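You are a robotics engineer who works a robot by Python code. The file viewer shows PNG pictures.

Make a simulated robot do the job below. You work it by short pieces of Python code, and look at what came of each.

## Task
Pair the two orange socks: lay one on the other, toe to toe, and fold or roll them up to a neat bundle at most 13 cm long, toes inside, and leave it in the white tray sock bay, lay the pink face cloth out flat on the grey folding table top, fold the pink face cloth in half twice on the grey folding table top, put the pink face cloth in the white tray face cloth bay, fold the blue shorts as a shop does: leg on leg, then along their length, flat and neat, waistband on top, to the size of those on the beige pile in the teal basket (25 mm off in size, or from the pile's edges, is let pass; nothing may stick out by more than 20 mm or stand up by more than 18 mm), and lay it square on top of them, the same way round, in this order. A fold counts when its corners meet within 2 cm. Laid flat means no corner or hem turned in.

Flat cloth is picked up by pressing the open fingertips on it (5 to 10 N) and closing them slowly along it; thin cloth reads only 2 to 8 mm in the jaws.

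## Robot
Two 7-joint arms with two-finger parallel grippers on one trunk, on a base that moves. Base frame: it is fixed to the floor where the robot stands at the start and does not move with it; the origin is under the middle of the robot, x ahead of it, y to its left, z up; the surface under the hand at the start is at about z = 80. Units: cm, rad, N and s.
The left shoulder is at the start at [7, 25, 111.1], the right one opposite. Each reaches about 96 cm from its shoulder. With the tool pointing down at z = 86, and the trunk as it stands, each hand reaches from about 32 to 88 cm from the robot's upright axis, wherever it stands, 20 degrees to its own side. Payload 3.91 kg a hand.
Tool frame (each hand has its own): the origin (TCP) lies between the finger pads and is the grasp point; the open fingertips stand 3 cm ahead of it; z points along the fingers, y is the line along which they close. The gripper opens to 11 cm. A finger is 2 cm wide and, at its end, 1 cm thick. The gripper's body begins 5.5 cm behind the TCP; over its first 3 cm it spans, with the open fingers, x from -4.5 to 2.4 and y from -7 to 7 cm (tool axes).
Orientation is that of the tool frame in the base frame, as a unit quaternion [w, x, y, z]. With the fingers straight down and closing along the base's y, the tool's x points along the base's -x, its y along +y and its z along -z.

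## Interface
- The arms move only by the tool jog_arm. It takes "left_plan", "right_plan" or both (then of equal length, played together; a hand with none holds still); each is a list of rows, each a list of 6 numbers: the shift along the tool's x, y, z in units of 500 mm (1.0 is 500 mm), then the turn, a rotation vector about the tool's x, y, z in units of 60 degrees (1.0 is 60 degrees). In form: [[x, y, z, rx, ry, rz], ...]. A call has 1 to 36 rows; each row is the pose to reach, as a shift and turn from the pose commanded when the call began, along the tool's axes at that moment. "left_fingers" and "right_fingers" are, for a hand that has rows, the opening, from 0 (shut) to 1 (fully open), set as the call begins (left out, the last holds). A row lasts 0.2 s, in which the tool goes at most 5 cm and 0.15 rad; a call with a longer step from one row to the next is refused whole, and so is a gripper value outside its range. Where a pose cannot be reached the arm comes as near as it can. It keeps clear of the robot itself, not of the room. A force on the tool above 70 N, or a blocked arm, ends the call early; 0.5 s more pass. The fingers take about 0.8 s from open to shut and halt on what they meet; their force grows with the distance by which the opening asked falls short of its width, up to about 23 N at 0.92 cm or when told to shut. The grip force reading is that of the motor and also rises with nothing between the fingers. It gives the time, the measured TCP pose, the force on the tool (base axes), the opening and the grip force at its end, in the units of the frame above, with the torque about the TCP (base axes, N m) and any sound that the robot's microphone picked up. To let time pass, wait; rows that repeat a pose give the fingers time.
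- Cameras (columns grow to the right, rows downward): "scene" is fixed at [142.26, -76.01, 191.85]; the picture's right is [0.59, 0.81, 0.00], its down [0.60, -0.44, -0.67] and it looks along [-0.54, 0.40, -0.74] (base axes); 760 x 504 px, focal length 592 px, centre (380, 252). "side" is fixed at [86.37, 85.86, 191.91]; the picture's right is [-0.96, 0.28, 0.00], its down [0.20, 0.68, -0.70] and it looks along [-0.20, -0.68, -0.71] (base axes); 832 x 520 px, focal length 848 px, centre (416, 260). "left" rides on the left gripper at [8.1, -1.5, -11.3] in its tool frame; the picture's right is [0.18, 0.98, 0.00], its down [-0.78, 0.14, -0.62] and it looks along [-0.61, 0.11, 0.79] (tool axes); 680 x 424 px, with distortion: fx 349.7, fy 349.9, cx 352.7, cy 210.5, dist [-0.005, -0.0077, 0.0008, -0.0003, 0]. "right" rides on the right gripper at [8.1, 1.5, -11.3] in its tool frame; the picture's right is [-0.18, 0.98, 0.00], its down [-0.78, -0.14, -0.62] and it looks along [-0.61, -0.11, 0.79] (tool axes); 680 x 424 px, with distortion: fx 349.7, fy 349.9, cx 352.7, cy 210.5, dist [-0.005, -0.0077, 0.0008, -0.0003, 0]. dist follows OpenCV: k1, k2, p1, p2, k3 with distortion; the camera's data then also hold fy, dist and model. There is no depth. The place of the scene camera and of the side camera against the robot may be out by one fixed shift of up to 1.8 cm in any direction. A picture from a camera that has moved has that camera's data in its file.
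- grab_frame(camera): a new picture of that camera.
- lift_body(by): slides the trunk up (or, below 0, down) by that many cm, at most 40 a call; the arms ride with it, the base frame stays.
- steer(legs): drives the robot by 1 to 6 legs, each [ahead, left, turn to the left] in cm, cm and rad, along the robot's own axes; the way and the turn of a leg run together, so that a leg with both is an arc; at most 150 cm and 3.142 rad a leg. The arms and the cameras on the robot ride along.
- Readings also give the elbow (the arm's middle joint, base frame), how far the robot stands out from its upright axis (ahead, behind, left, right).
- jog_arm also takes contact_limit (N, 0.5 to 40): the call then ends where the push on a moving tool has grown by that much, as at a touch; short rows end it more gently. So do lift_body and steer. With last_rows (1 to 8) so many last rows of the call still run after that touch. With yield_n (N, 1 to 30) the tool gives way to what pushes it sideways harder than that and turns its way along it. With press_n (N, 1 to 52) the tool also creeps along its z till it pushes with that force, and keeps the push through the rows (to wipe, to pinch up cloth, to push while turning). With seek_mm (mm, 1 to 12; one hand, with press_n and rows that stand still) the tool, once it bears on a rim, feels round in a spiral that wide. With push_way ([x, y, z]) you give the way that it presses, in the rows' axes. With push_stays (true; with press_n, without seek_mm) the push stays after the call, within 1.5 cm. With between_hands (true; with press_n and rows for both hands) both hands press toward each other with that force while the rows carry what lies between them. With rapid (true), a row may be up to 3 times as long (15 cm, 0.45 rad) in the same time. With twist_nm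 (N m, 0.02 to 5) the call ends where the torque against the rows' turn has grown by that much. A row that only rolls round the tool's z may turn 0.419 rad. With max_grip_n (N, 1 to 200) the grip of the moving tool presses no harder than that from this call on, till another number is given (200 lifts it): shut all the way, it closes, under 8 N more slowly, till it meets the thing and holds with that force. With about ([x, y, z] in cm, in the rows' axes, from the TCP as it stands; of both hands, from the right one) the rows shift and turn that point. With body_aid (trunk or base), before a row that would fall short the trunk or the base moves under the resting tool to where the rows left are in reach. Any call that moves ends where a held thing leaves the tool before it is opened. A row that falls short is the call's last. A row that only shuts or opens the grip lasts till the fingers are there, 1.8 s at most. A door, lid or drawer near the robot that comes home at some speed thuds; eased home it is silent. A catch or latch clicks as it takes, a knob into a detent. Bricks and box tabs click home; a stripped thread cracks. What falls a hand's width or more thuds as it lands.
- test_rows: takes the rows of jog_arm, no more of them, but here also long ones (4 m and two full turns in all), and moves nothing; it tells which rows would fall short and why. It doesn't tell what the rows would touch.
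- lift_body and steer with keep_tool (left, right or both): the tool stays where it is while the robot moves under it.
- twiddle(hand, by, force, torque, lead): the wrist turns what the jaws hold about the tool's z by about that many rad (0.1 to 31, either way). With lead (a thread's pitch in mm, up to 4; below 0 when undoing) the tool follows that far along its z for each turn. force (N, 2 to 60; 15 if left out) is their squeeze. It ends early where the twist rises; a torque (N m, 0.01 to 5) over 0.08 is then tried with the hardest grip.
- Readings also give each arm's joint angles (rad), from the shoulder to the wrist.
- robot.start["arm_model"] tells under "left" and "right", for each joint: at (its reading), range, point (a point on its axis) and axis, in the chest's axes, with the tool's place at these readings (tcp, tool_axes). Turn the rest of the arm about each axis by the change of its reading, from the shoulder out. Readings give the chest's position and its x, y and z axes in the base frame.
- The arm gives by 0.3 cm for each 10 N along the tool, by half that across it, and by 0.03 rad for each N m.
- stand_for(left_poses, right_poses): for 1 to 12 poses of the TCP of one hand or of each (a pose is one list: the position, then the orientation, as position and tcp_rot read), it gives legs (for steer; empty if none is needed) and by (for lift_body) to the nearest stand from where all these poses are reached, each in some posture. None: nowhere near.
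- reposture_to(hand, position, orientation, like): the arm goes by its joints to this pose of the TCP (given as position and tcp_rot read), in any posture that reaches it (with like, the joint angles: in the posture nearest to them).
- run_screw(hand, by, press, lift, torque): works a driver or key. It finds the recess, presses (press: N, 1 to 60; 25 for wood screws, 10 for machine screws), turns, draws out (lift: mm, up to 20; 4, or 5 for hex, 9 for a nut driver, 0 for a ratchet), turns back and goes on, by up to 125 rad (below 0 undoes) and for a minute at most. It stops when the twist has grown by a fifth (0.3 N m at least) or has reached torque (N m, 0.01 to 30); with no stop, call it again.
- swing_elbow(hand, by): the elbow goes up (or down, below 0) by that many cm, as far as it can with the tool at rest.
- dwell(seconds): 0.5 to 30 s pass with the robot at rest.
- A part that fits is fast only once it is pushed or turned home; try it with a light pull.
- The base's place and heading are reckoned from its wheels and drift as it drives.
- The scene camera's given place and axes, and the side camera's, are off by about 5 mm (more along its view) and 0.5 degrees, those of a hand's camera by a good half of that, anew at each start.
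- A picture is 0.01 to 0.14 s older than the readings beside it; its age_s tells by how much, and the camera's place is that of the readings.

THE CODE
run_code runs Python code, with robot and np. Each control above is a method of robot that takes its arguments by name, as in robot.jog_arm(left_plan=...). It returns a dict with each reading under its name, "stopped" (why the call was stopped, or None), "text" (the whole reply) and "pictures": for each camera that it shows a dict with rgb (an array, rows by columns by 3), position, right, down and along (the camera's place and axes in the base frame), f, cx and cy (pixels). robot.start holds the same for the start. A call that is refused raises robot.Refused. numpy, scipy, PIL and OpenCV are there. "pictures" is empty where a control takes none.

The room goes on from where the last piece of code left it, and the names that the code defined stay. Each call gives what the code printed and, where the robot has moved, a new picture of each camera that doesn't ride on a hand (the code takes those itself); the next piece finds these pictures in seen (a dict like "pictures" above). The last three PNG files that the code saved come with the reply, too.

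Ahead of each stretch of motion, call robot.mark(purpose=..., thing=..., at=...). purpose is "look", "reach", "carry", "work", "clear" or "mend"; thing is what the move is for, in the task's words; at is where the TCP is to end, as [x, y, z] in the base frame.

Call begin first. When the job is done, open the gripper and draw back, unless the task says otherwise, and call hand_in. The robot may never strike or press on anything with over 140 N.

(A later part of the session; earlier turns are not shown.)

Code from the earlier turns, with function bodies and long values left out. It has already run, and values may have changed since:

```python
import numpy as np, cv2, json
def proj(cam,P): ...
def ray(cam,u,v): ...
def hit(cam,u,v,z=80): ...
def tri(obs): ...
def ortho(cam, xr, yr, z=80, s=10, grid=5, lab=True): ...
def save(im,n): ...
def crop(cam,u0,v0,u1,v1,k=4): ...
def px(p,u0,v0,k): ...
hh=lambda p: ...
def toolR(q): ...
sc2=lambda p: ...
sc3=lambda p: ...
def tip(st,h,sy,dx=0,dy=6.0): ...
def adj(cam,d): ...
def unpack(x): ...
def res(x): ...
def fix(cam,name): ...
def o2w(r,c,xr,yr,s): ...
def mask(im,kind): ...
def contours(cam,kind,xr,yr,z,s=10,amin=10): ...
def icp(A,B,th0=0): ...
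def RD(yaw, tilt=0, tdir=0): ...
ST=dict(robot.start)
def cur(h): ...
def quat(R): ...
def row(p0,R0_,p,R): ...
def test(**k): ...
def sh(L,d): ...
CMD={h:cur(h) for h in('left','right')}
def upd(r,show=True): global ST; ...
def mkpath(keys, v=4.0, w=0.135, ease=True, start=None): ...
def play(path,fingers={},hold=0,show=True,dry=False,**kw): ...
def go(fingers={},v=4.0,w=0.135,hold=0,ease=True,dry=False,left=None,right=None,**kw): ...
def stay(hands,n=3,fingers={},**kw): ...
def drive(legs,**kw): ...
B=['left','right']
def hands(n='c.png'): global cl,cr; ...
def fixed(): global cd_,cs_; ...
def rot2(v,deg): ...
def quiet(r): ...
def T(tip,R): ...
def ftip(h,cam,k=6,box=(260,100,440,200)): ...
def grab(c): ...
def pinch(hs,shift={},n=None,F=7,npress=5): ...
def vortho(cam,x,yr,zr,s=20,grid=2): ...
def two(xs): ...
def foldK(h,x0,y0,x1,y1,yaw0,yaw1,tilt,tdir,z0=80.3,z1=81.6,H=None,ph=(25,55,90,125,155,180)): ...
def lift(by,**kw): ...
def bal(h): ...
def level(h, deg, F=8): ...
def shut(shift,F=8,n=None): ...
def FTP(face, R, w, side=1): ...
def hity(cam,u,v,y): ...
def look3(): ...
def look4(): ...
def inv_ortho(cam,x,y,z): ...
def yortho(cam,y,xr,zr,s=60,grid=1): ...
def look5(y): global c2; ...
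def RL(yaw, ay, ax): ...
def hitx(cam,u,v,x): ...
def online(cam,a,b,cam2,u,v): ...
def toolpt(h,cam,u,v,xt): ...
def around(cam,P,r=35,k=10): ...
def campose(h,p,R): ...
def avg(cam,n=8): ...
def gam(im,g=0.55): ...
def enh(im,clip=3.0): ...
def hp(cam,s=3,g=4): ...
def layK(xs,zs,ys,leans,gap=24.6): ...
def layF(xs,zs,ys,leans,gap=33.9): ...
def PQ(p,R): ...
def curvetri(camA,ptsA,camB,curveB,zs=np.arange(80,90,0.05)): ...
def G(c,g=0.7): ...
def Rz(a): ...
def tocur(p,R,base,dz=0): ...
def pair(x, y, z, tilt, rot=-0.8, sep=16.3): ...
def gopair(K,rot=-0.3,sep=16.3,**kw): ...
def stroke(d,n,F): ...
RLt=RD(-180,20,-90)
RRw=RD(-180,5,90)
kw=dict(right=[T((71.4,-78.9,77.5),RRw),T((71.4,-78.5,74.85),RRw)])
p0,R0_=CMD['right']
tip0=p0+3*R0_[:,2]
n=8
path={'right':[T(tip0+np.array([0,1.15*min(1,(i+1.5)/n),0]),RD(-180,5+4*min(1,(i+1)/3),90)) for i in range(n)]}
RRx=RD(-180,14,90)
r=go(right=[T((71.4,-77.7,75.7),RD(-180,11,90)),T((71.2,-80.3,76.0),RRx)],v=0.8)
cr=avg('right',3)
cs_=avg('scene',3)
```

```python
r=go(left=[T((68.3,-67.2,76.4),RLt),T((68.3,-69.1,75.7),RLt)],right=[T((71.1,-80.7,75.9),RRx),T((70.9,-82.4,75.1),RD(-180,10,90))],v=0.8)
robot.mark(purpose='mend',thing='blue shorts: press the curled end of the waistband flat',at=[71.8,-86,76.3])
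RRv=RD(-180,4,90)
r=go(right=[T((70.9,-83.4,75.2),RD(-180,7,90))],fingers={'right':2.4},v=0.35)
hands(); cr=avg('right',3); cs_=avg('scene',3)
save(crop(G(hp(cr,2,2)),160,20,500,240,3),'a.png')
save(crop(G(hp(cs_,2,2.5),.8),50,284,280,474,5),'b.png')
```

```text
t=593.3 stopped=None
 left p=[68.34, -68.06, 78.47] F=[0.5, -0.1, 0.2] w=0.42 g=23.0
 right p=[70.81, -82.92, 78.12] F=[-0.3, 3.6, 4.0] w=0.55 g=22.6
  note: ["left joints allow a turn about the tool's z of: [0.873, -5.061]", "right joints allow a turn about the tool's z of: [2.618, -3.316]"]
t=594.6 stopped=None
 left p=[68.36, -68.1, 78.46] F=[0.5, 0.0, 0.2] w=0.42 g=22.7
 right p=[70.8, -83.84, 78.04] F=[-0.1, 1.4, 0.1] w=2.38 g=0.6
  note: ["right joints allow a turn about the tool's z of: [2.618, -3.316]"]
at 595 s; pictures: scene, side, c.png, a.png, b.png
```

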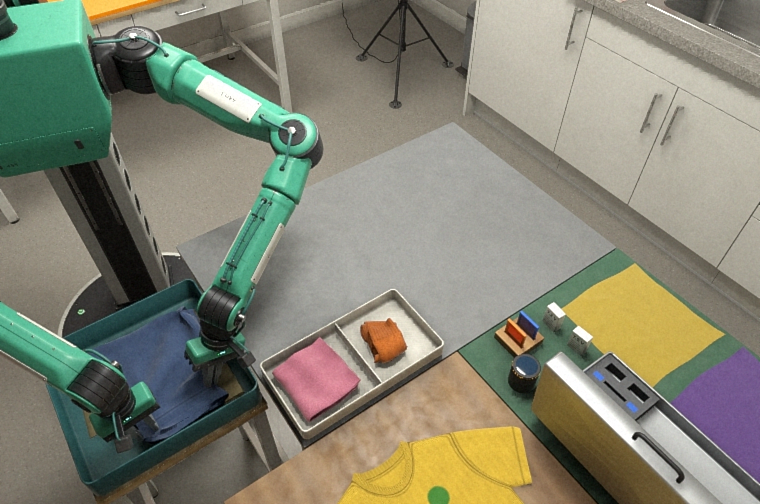

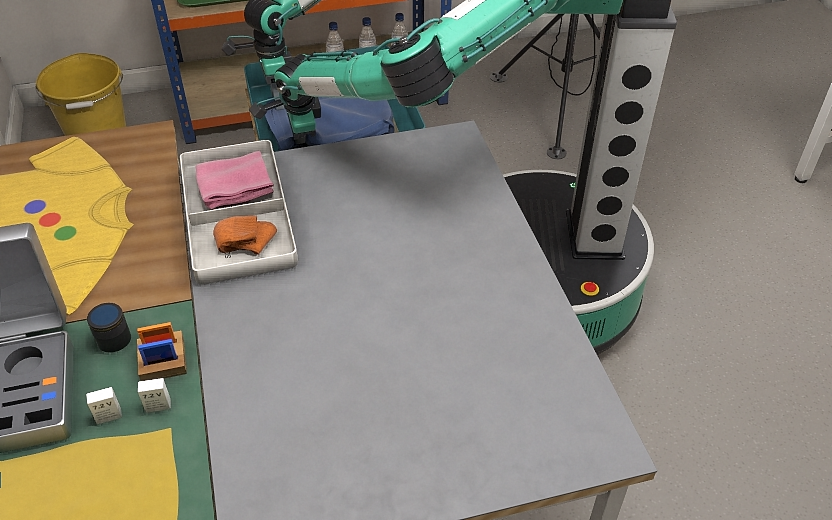

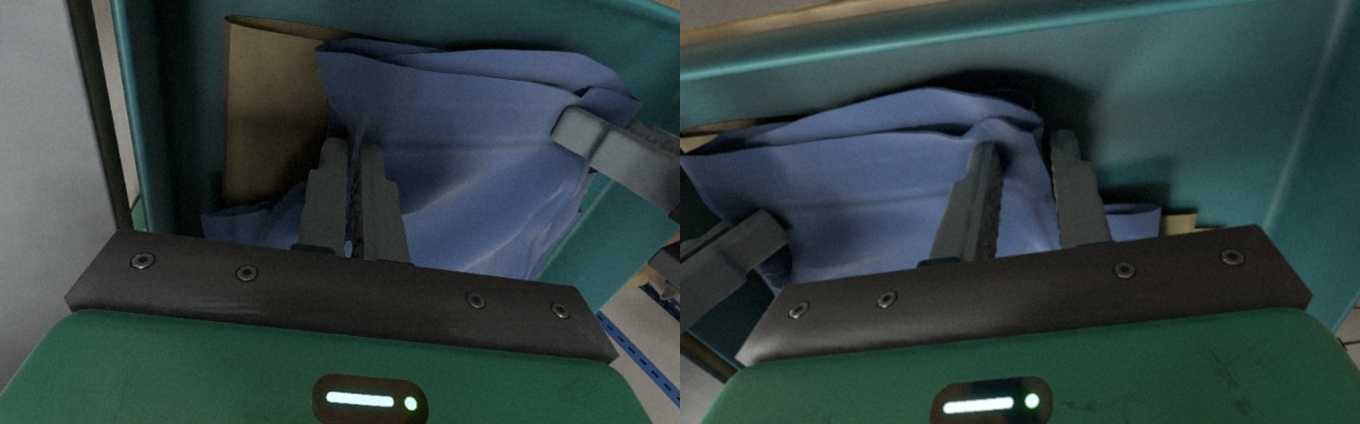

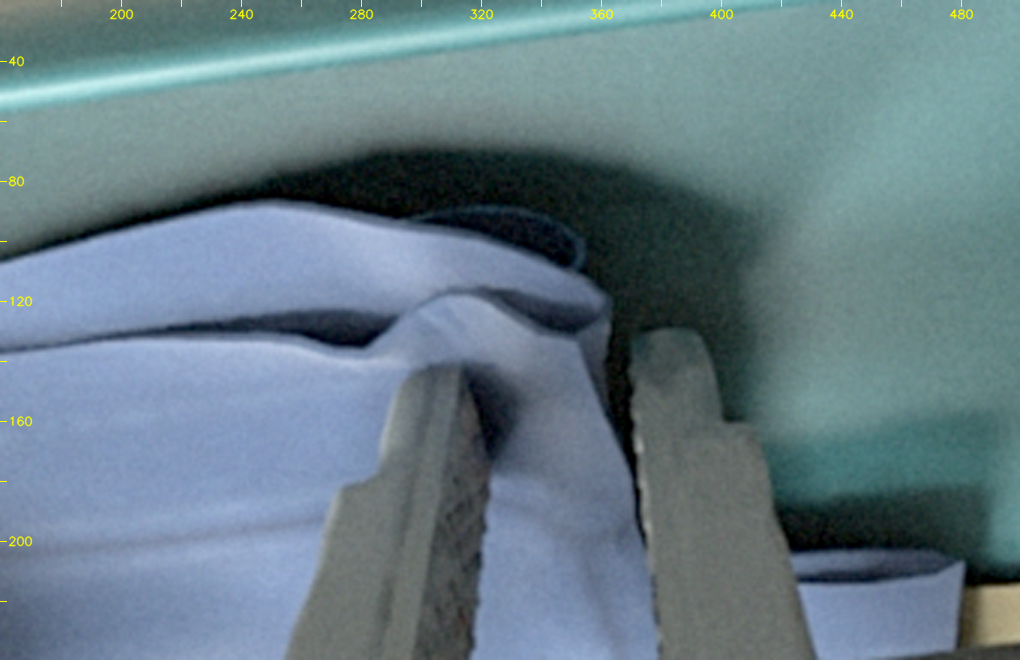

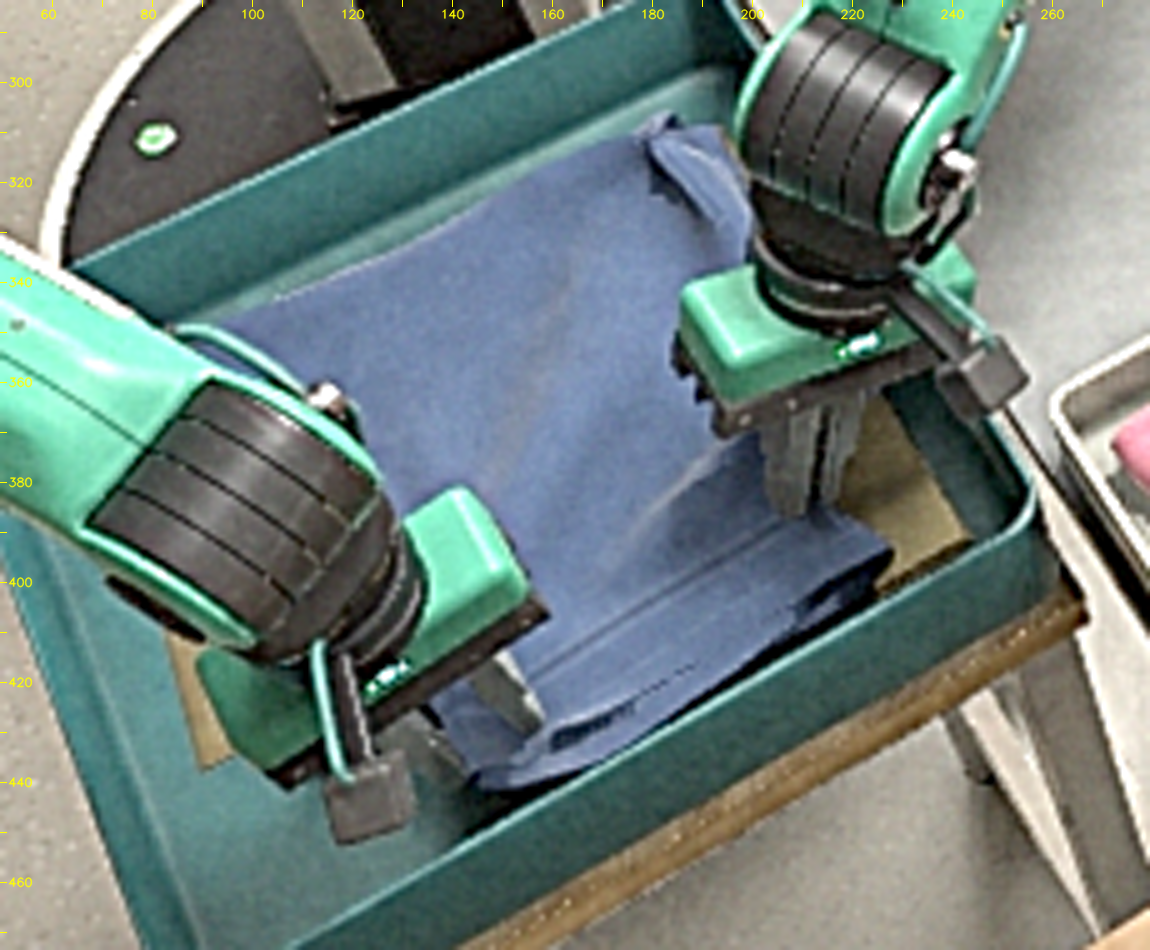

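```python
r=go(right=[T((71.3,-84.0,75.7),RD(-180,5,90)),T((72.2,-85.2,75.6),RD(-180,3,90))],v=0.6)
r=go(right=[T((72.3,-85.4,73.2),RD(-180,3,90))],v=0.5,contact_limit=7)
hands(); cr=avg('right',3); cs_=avg('scene',3)
save(crop(G(hp(cr,2,2)),160,20,500,240,3),'a.png')
save(crop(G(hp(cs_,2,2.5),.8),50,284,280,474,5),'b.png')
```

```text
t=596.2 stopped=None
 left p=[68.36, -68.09, 78.47] F=[0.4, 0.3, 0.3] w=0.42 g=23.5
 right p=[72.12, -85.52, 78.46] F=[-0.1, 0.0, 0.0] w=2.35 g=0.0
  note: ["right joints allow a turn about the tool's z of: [2.618, -3.316]"]
t=597.8 stopped=stopped in row 5 (right hand): the force on the tool changed by as much as was asked; the commanded pose now lies on the row's line, as far along as the tool got
 left p=[68.34, -68.1, 78.47] F=[0.6, 0.0, 0.5] w=0.42 g=22.9
 right p=[72.24, -85.61, 77.65] F=[-0.4, 0.1, 2.6] w=2.35 g=0.0
  note: ["right joints allow a turn about the tool's z of: [2.618, -3.316]", "stopped in row 5 (right hand): the force on the tool changed by as much as was asked; the commanded pose now lies on the row's line, as far along as the tool got"]
at 598 s; pictures: scene, side, c.png, a.png, b.png
```

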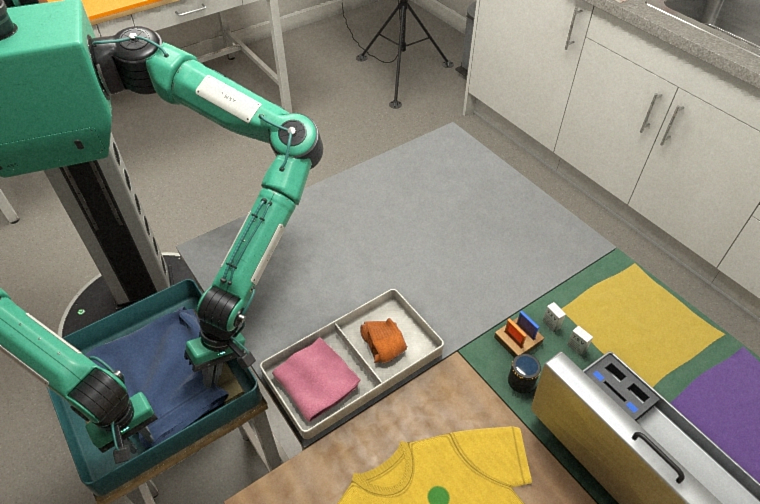

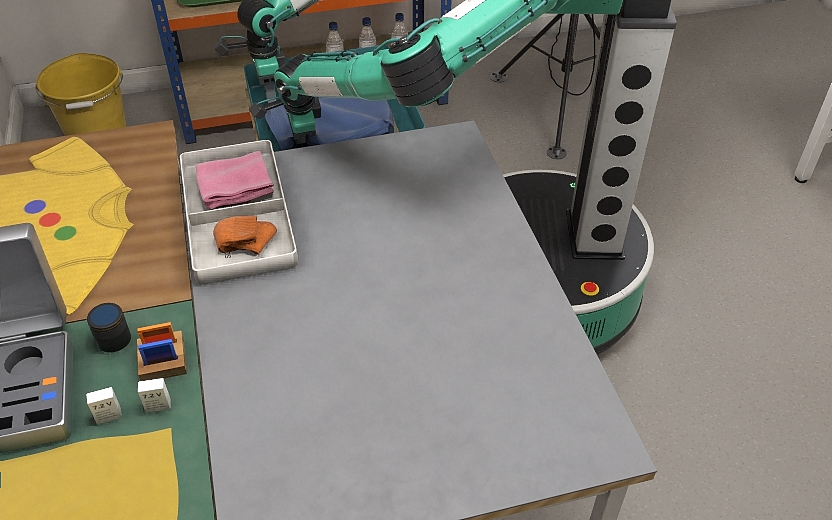

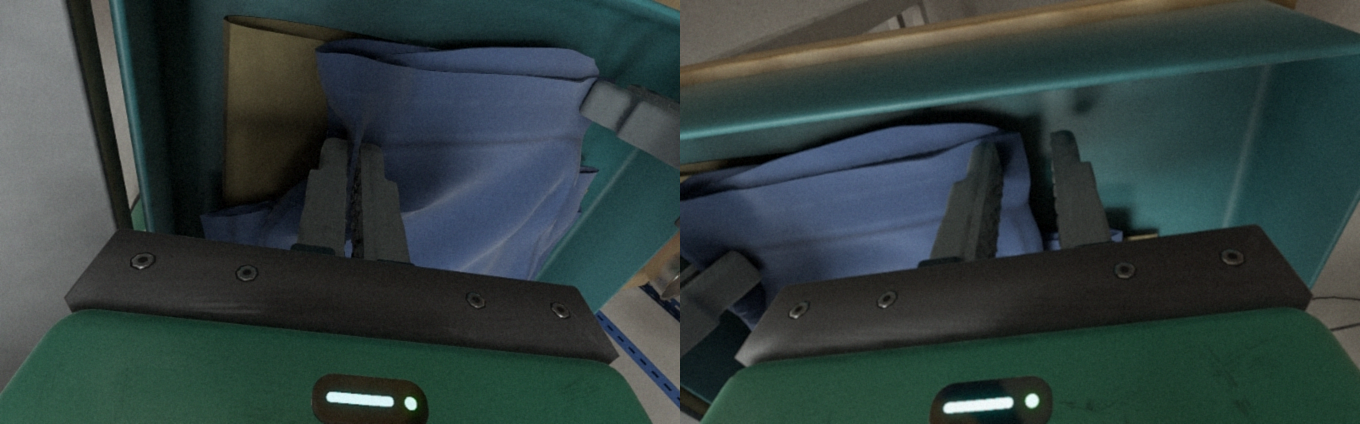

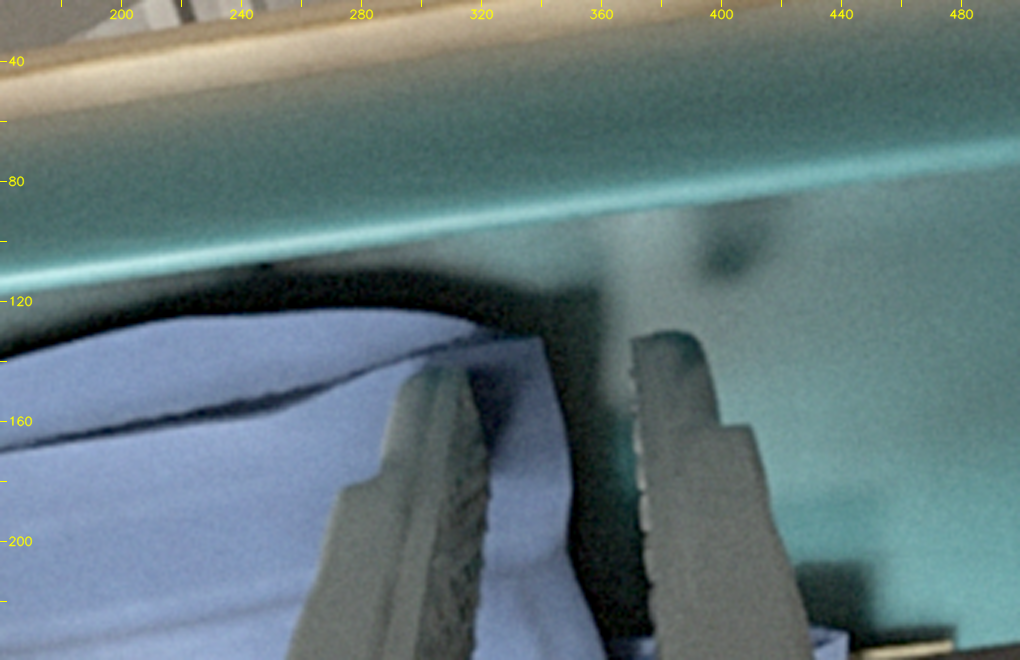

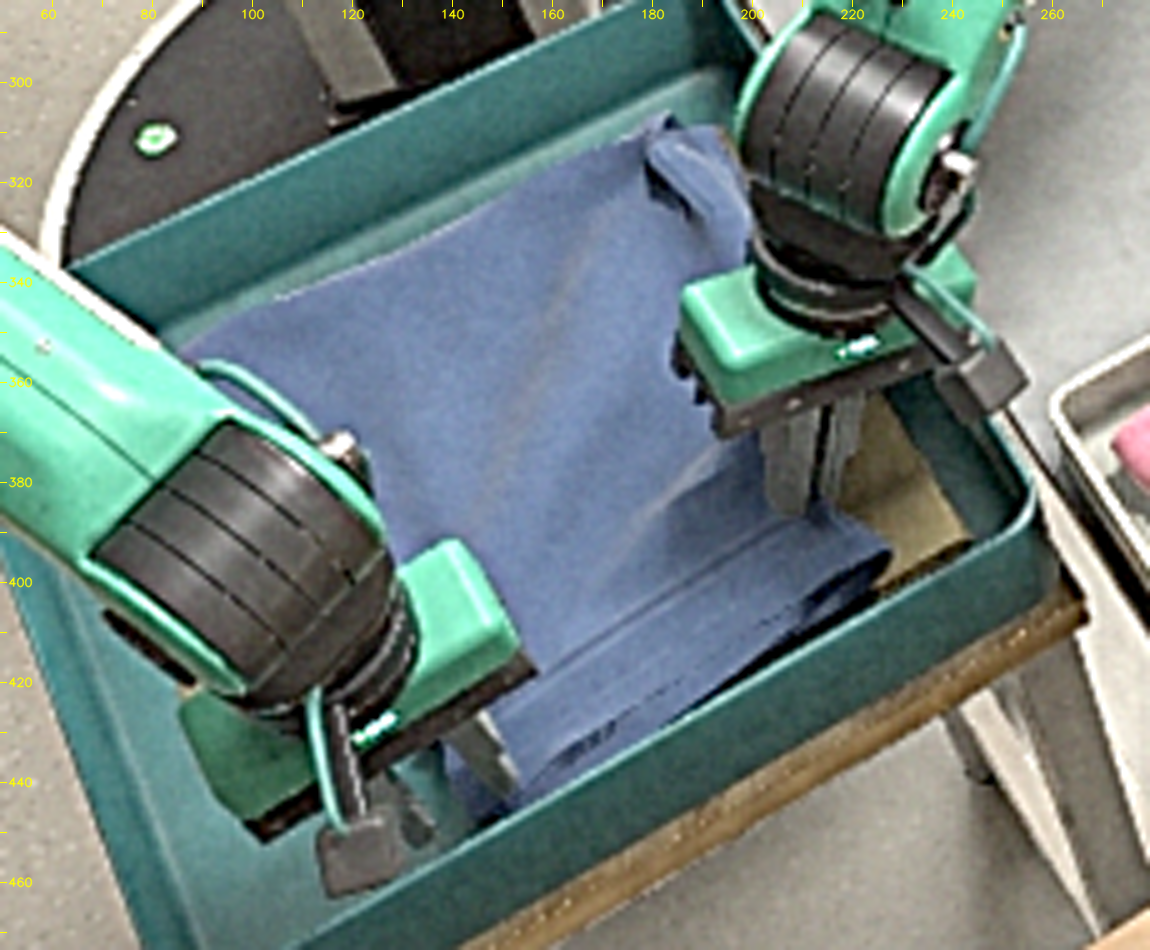

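```python
r=stay(['right'],15,press_n=12)
robot.mark(purpose='mend',thing='blue shorts: bring the waistband into line with the pile',at=[68.2,-65.3,78.3])
r=go(right=[T((72.1,-85.3,77),RD(-180,3,90)),T((71.5,-84.6,80),RD(-180,3,90))],v=1.2)
r=go(left=[T((68.2,-66.3,75.6),RD(-180,14,-90))],v=0.6)
hands(); cr=avg('right',3); cl=avg('left',3); cs_=avg('scene',3); cd_=avg('side',3)
save(crop(G(hp(cs_,2,2.5),.8),50,284,280,474,5),'b.png')
save(np.hstack([ortho(G(hp(cl,2,2)),(58,80),(-86,-58),74.7,24),ortho(G(hp(cr,2,2)),(58,80),(-92,-64),74.7,24)]),'a.png')
```

```text
t=601.0 stopped=None
 left p=[68.32, -68.1, 78.5] F=[0.5, -0.2, -0.1] w=0.42 g=23.0
 right p=[72.28, -85.62, 77.49] F=[-0.7, -1.7, 11.6] w=2.33 g=0.0
  note: ["right joints allow a turn about the tool's z of: [2.618, -3.316]"]
t=603.0 stopped=None
 left p=[68.36, -68.09, 78.47] F=[0.4, 0.3, 0.3] w=0.42 g=22.9
 right p=[71.35, -84.71, 82.84] F=[0.1, 0.2, -0.4] w=2.35 g=0.0
  note: ["right joints allow a turn about the tool's z of: [2.443, -3.491]"]
t=604.5 stopped=None
 left p=[68.23, -65.59, 78.45] F=[0.5, -0.6, 0.0] w=0.42 g=23.1
 right p=[71.35, -84.71, 82.82] F=[0.1, 0.0, -0.3] w=2.35 g=0.0
  note: ["left joints allow a turn about the tool's z of: [0.873, -5.061]"]
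at 605 s; pictures: scene, side, c.png, b.png, a.png
```

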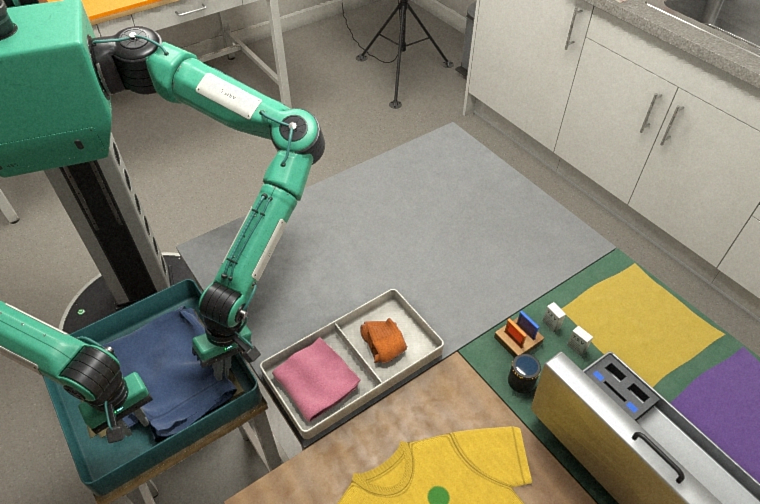

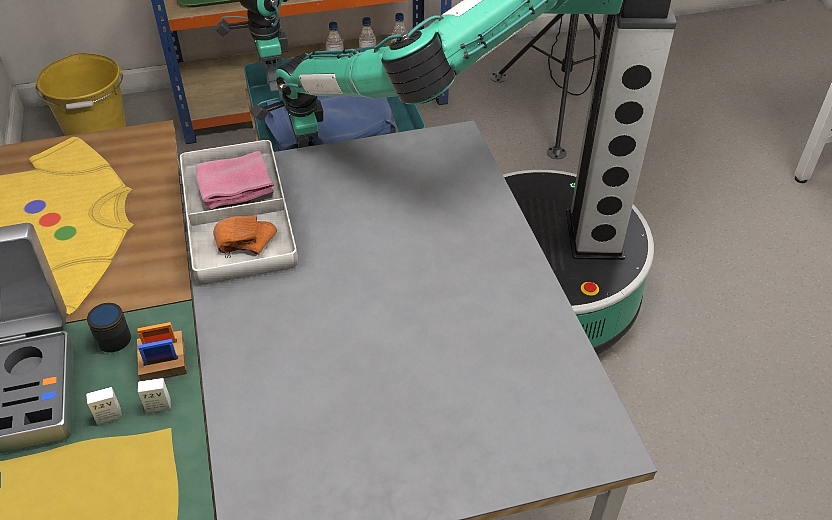

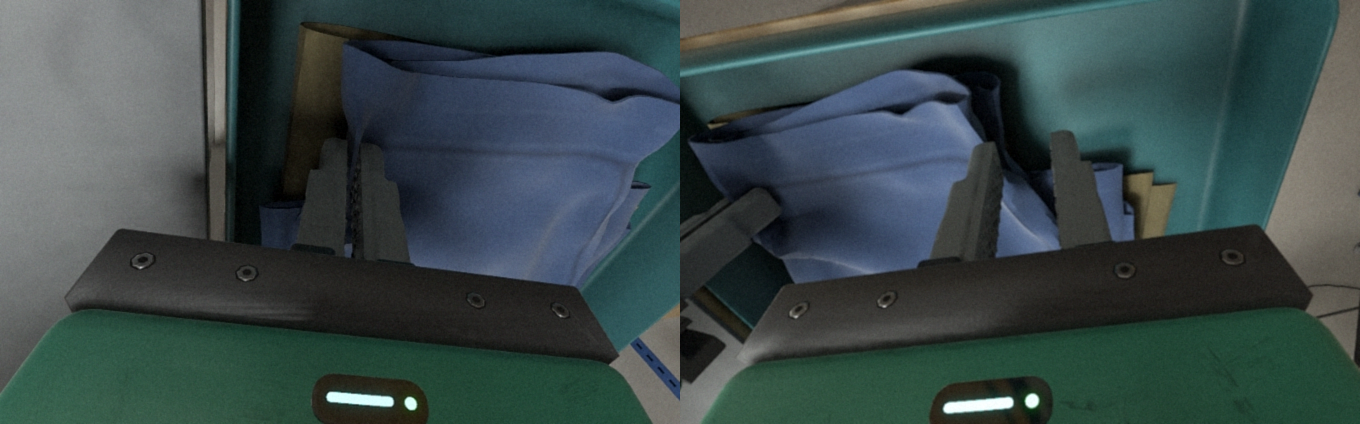

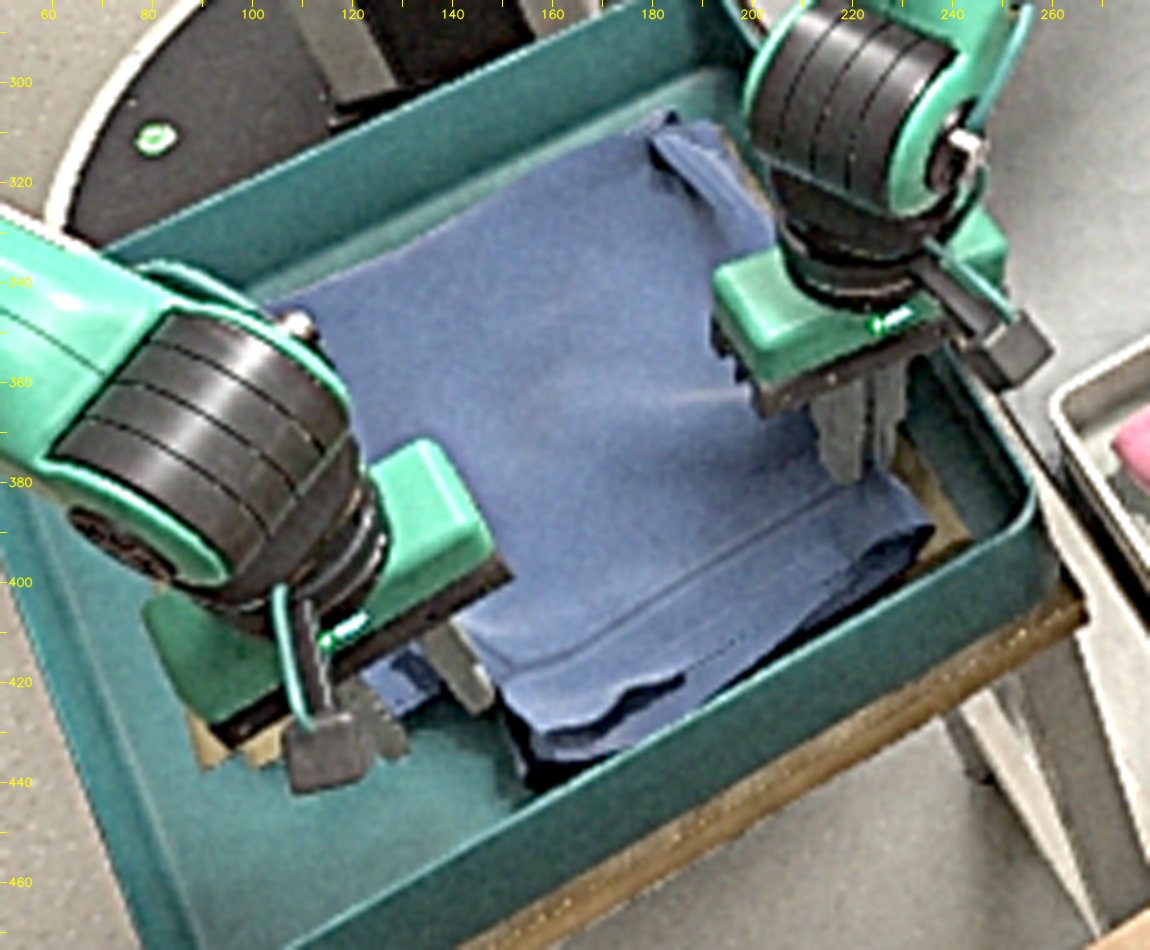

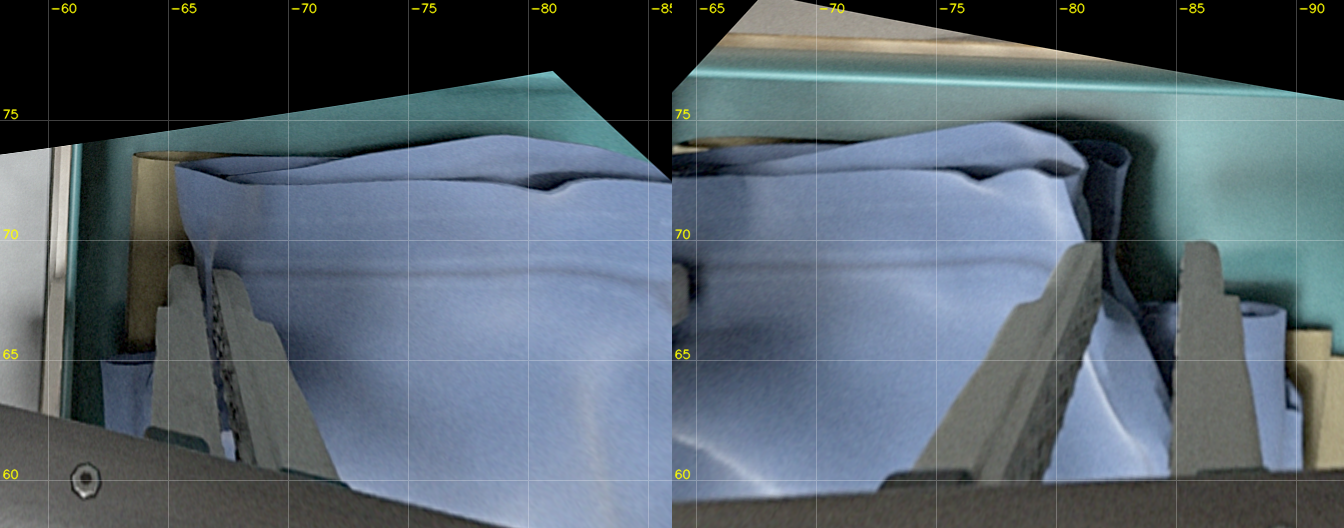

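```python
r=go(left=[T((68.3,-65.4,75.3),RD(-180,10,-90))],v=0.5)
robot.mark(purpose='clear',thing='blue shorts: let go of the waistband',at=[66,-65,85])
r=go(left=[T((68.3,-64.8,75.5),RD(-180,8,-90))],fingers={'left':2.2},v=0.3)
r=go(left=[T((68.2,-64.8,78),RD(-180,5,-90)),((65,-65.5,85),RD(-176))],v=1.6)
hands(); cr=avg('right',3); cl=avg('left',3); cs_=avg('scene',3); cd_=avg('side',3)
save(crop(G(hp(cs_,2,2.5),.8),50,284,280,474,5),'b.png')
save(np.hstack([ortho(G(hp(cl,2,2)),(44,80),(-86,-58),74.7,24),ortho(G(hp(cr,2,2)),(44,80),(-92,-64),74.7,24)]),'a.png')
```

```text
t=605.5 stopped=None
 left p=[68.34, -64.91, 78.2] F=[0.6, -0.8, 0.0] w=0.42 g=22.7
 right p=[71.35, -84.71, 82.81] F=[0.1, 0.2, -0.4] w=2.35 g=0.1
  note: ["left joints allow a turn about the tool's z of: [0.873, -5.061]"]
t=606.6 stopped=None
 left p=[68.34, -64.38, 78.45] F=[0.4, -0.4, 0.0] w=2.23 g=0.2
 right p=[71.35, -84.7, 82.82] F=[0.0, 0.1, -0.5] w=2.35 g=0.0
  note: ["left joints allow a turn about the tool's z of: [0.873, -5.061]"]
t=608.3 stopped=None
 left p=[65.08, -65.53, 84.94] F=[0.4, -0.3, 0.2] w=2.23 g=0.1
 right p=[71.34, -84.69, 82.82] F=[-0.1, -0.2, -0.8] w=2.35 g=0.0
  note: ["left joints allow a turn about the tool's z of: [1.222, -4.712]"]
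at 608 s; pictures: scene, side, c.png, b.png, a.png
```

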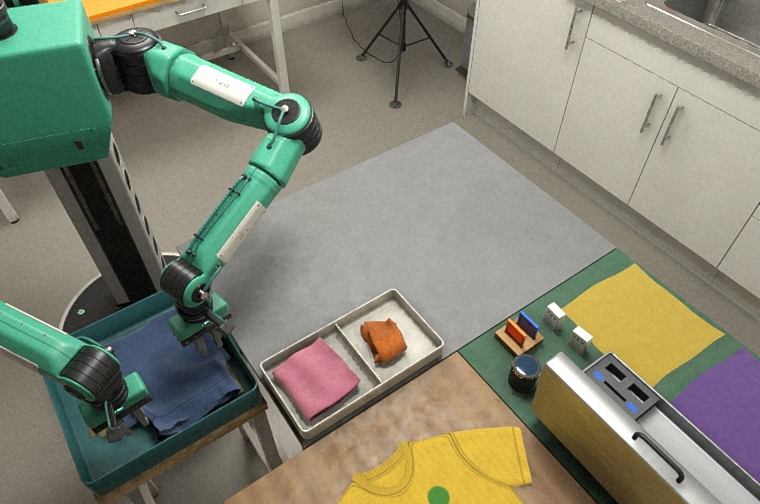

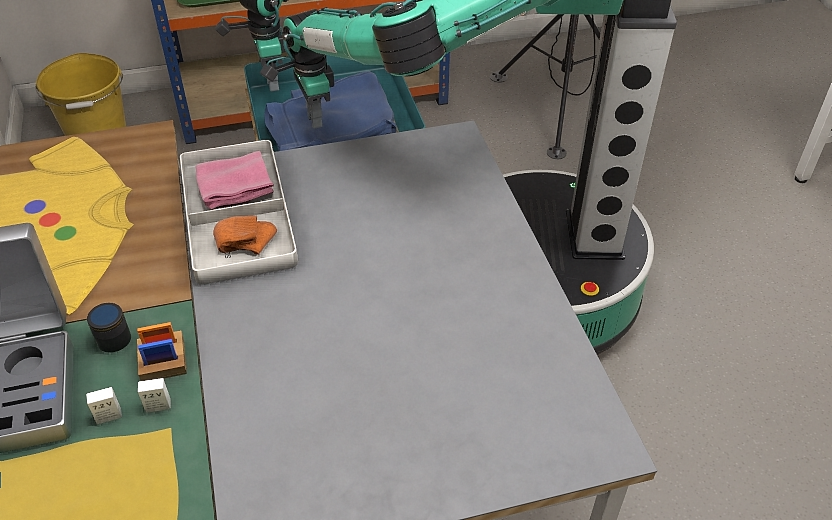

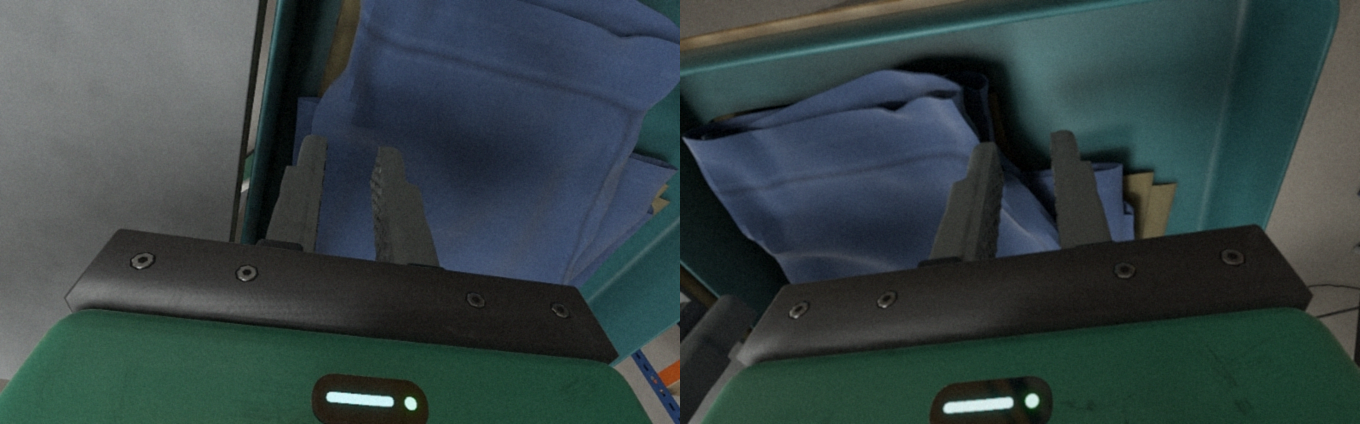

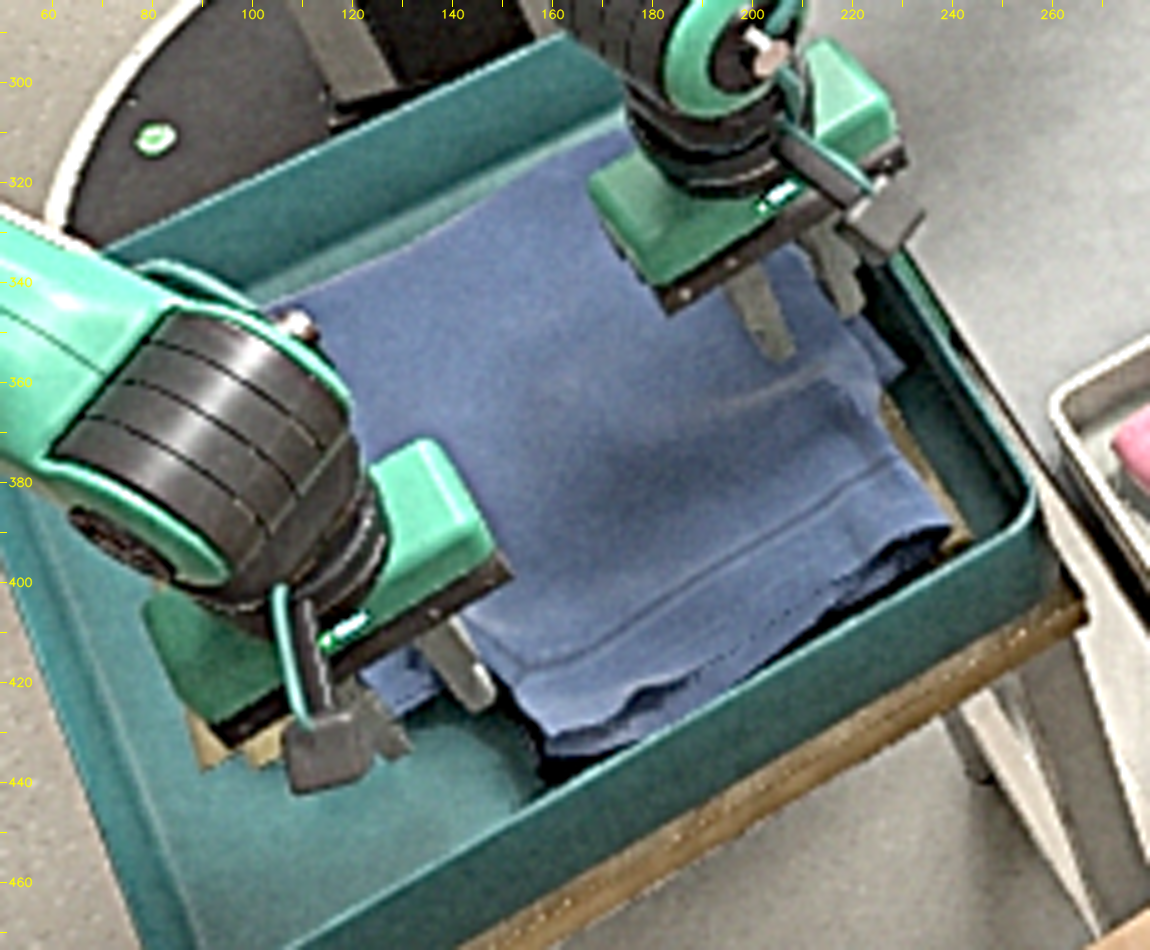

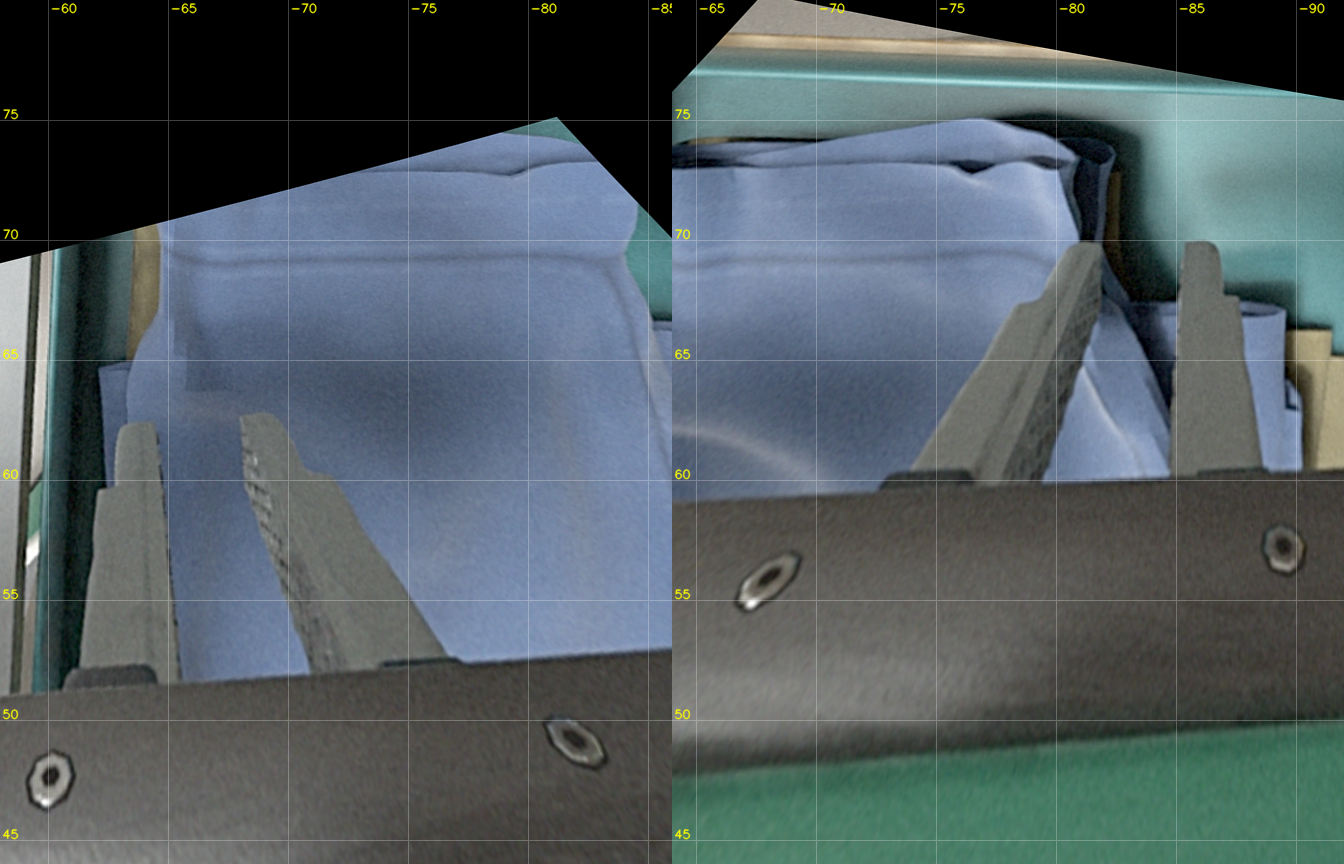

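```python
save(crop(G(hp(cr,2,2)),0,50,420,290,3),'a.png')
save(crop(G(hp(cs_,2,2.5),.8),140,340,255,450,10),'b.png')
save(crop(G(hp(cd_,2,2.5),.8),250,55,410,160,8),'c.png')
```

```text
at 608 s; pictures: a.png, b.png, c.png
```

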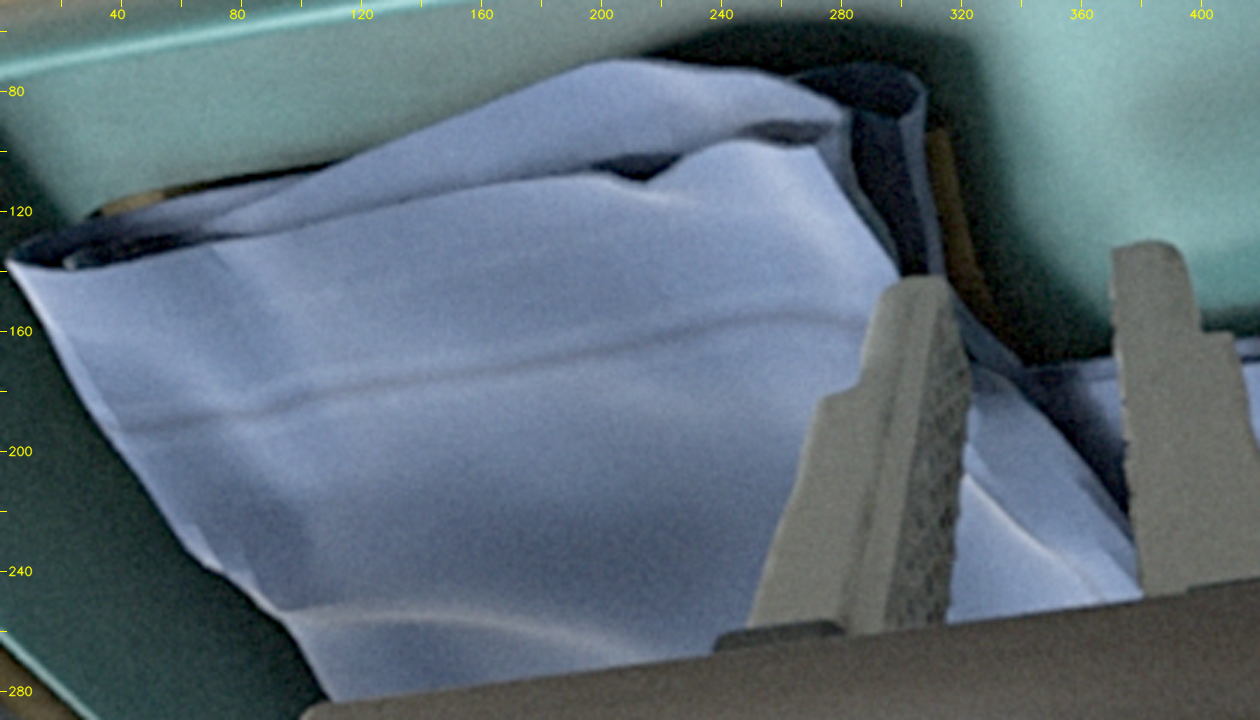

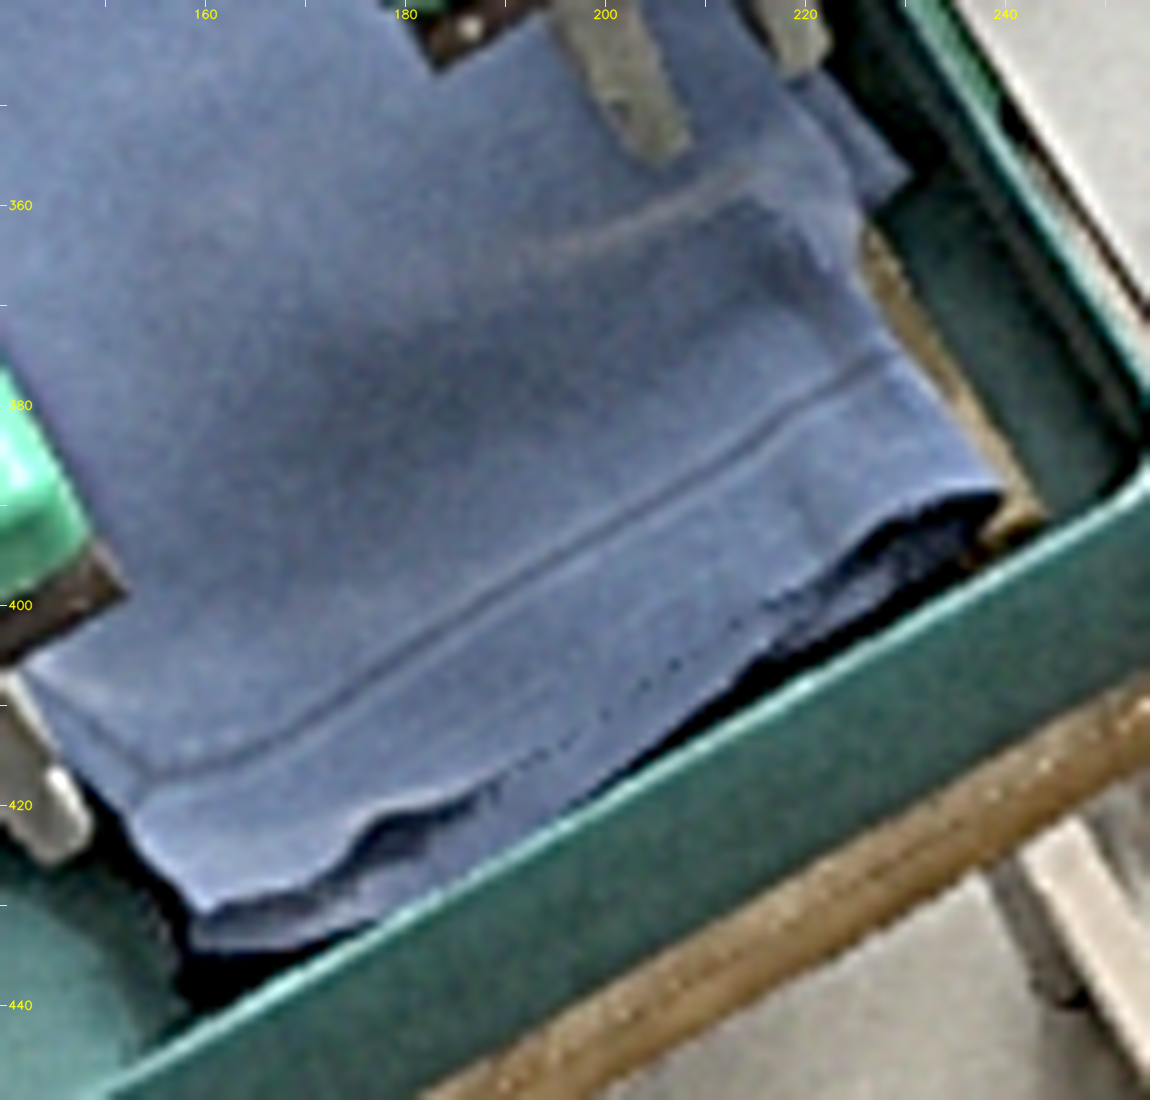

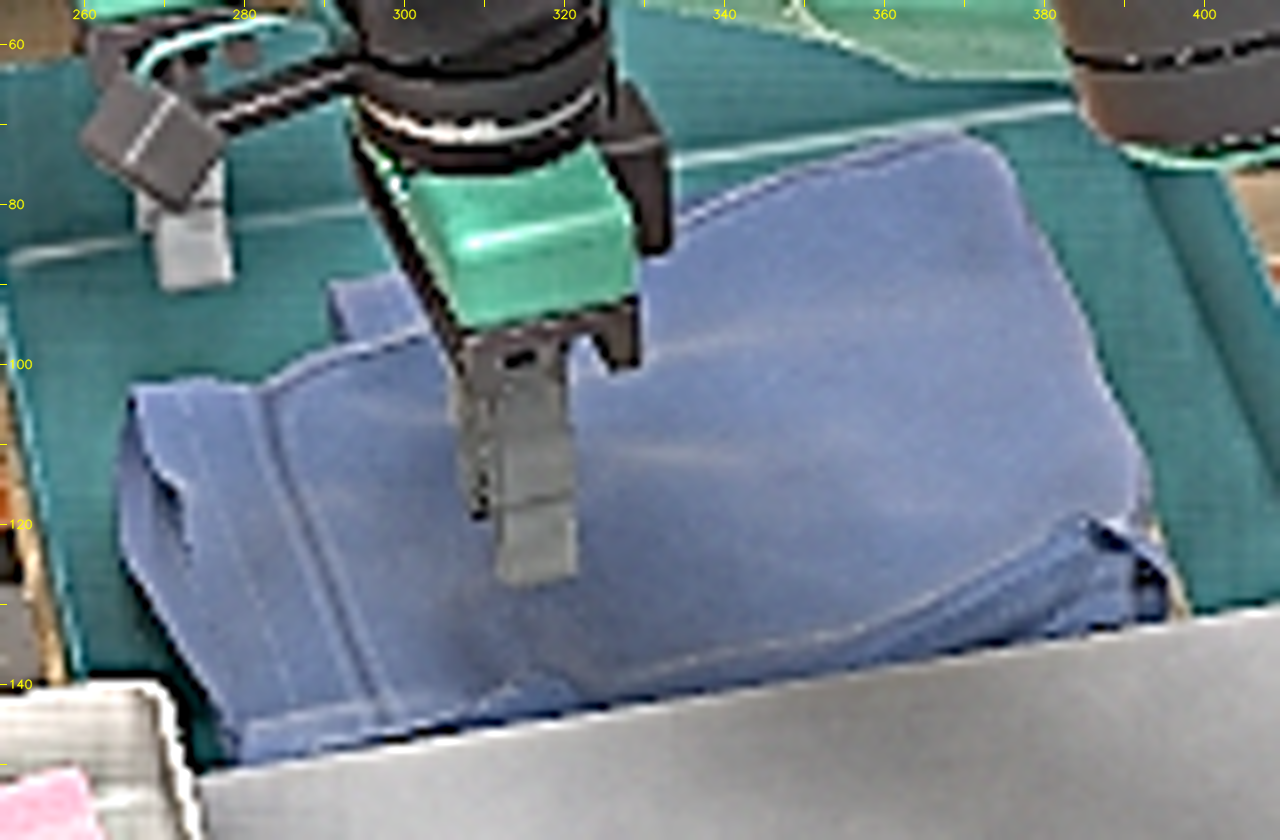

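```python
def sh(c,d=(-0.4,-0.6,0)):
    c=dict(c); c['position']=np.array(c['position'])+np.array(d); return c
S,D=sh(cs_),sh(cd_)
def tr(name,*obs):
    p,e=tri(list(obs)); print(name,np.round(p,1),e)
tr('right corner ply1',(S,160,430),(D,266,103)); tr('  ',(S,160,430),(cr,272,99))
tr('kink',(S,177.5,421.5),(D,272,115)); tr('  ',(S,177.5,421.5),(cr,215,111))
tr('band base seam',(S,154,417),(D,282,103))
tr('left corner',(S,240,388.5),(cr,3,137))
tr('left band base',(S,228,374.5),(cr,37,192)); 
tr('ruck',(S,215,357),(D,316,138.5)); tr('  ',(S,215,357),(cr,97,255))
for h in B:
    p,R=cur(h); w=ST[h+'_grip_width']
    for s in (-1,1):
        q=p+3*R[:,2]+s*(w/2+0.5)*R[:,1]; print(h,s,np.round(q,1),np.round(proj(S,q),1),np.round(proj(D,q),1))
```

```text
right corner ply1 [ 73.8 -81.4  77.5] [0.07, 0.07]
   [ 74.  -81.4  78. ] [0.06, 0.06]
kink [ 73.3 -77.9  76.3] [0.11, 0.11]
   [ 73.6 -77.8  76.8] [0.15, 0.15]
band base seam [ 70.1 -81.3  76.9] [0.13, 0.13]
left corner [ 74.1 -64.   76.4] [0.19, 0.19]
left band base [ 70.6 -64.7  77.7] [0.03, 0.03]
ruck [ 65.3 -65.   77.7] [0.26, 0.26]
   [ 65.  -65.   77.6] [0.03, 0.03]
left -1 [ 65.  -63.9  81.9] [215.6 343.9] [317.6 124.3]
left 1 [ 65.2 -67.1  81.9] [202.2 352.3] [313.6 115.9]
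right -1 [ 71.3 -82.9  79.9] [144.9 419.6] [274.6  88.8]
right 1 [ 71.3 -86.2  79.7] [128.8 429.5] [272.3  81.6]
at 608 s; pictures: none, as the robot has not moved
```

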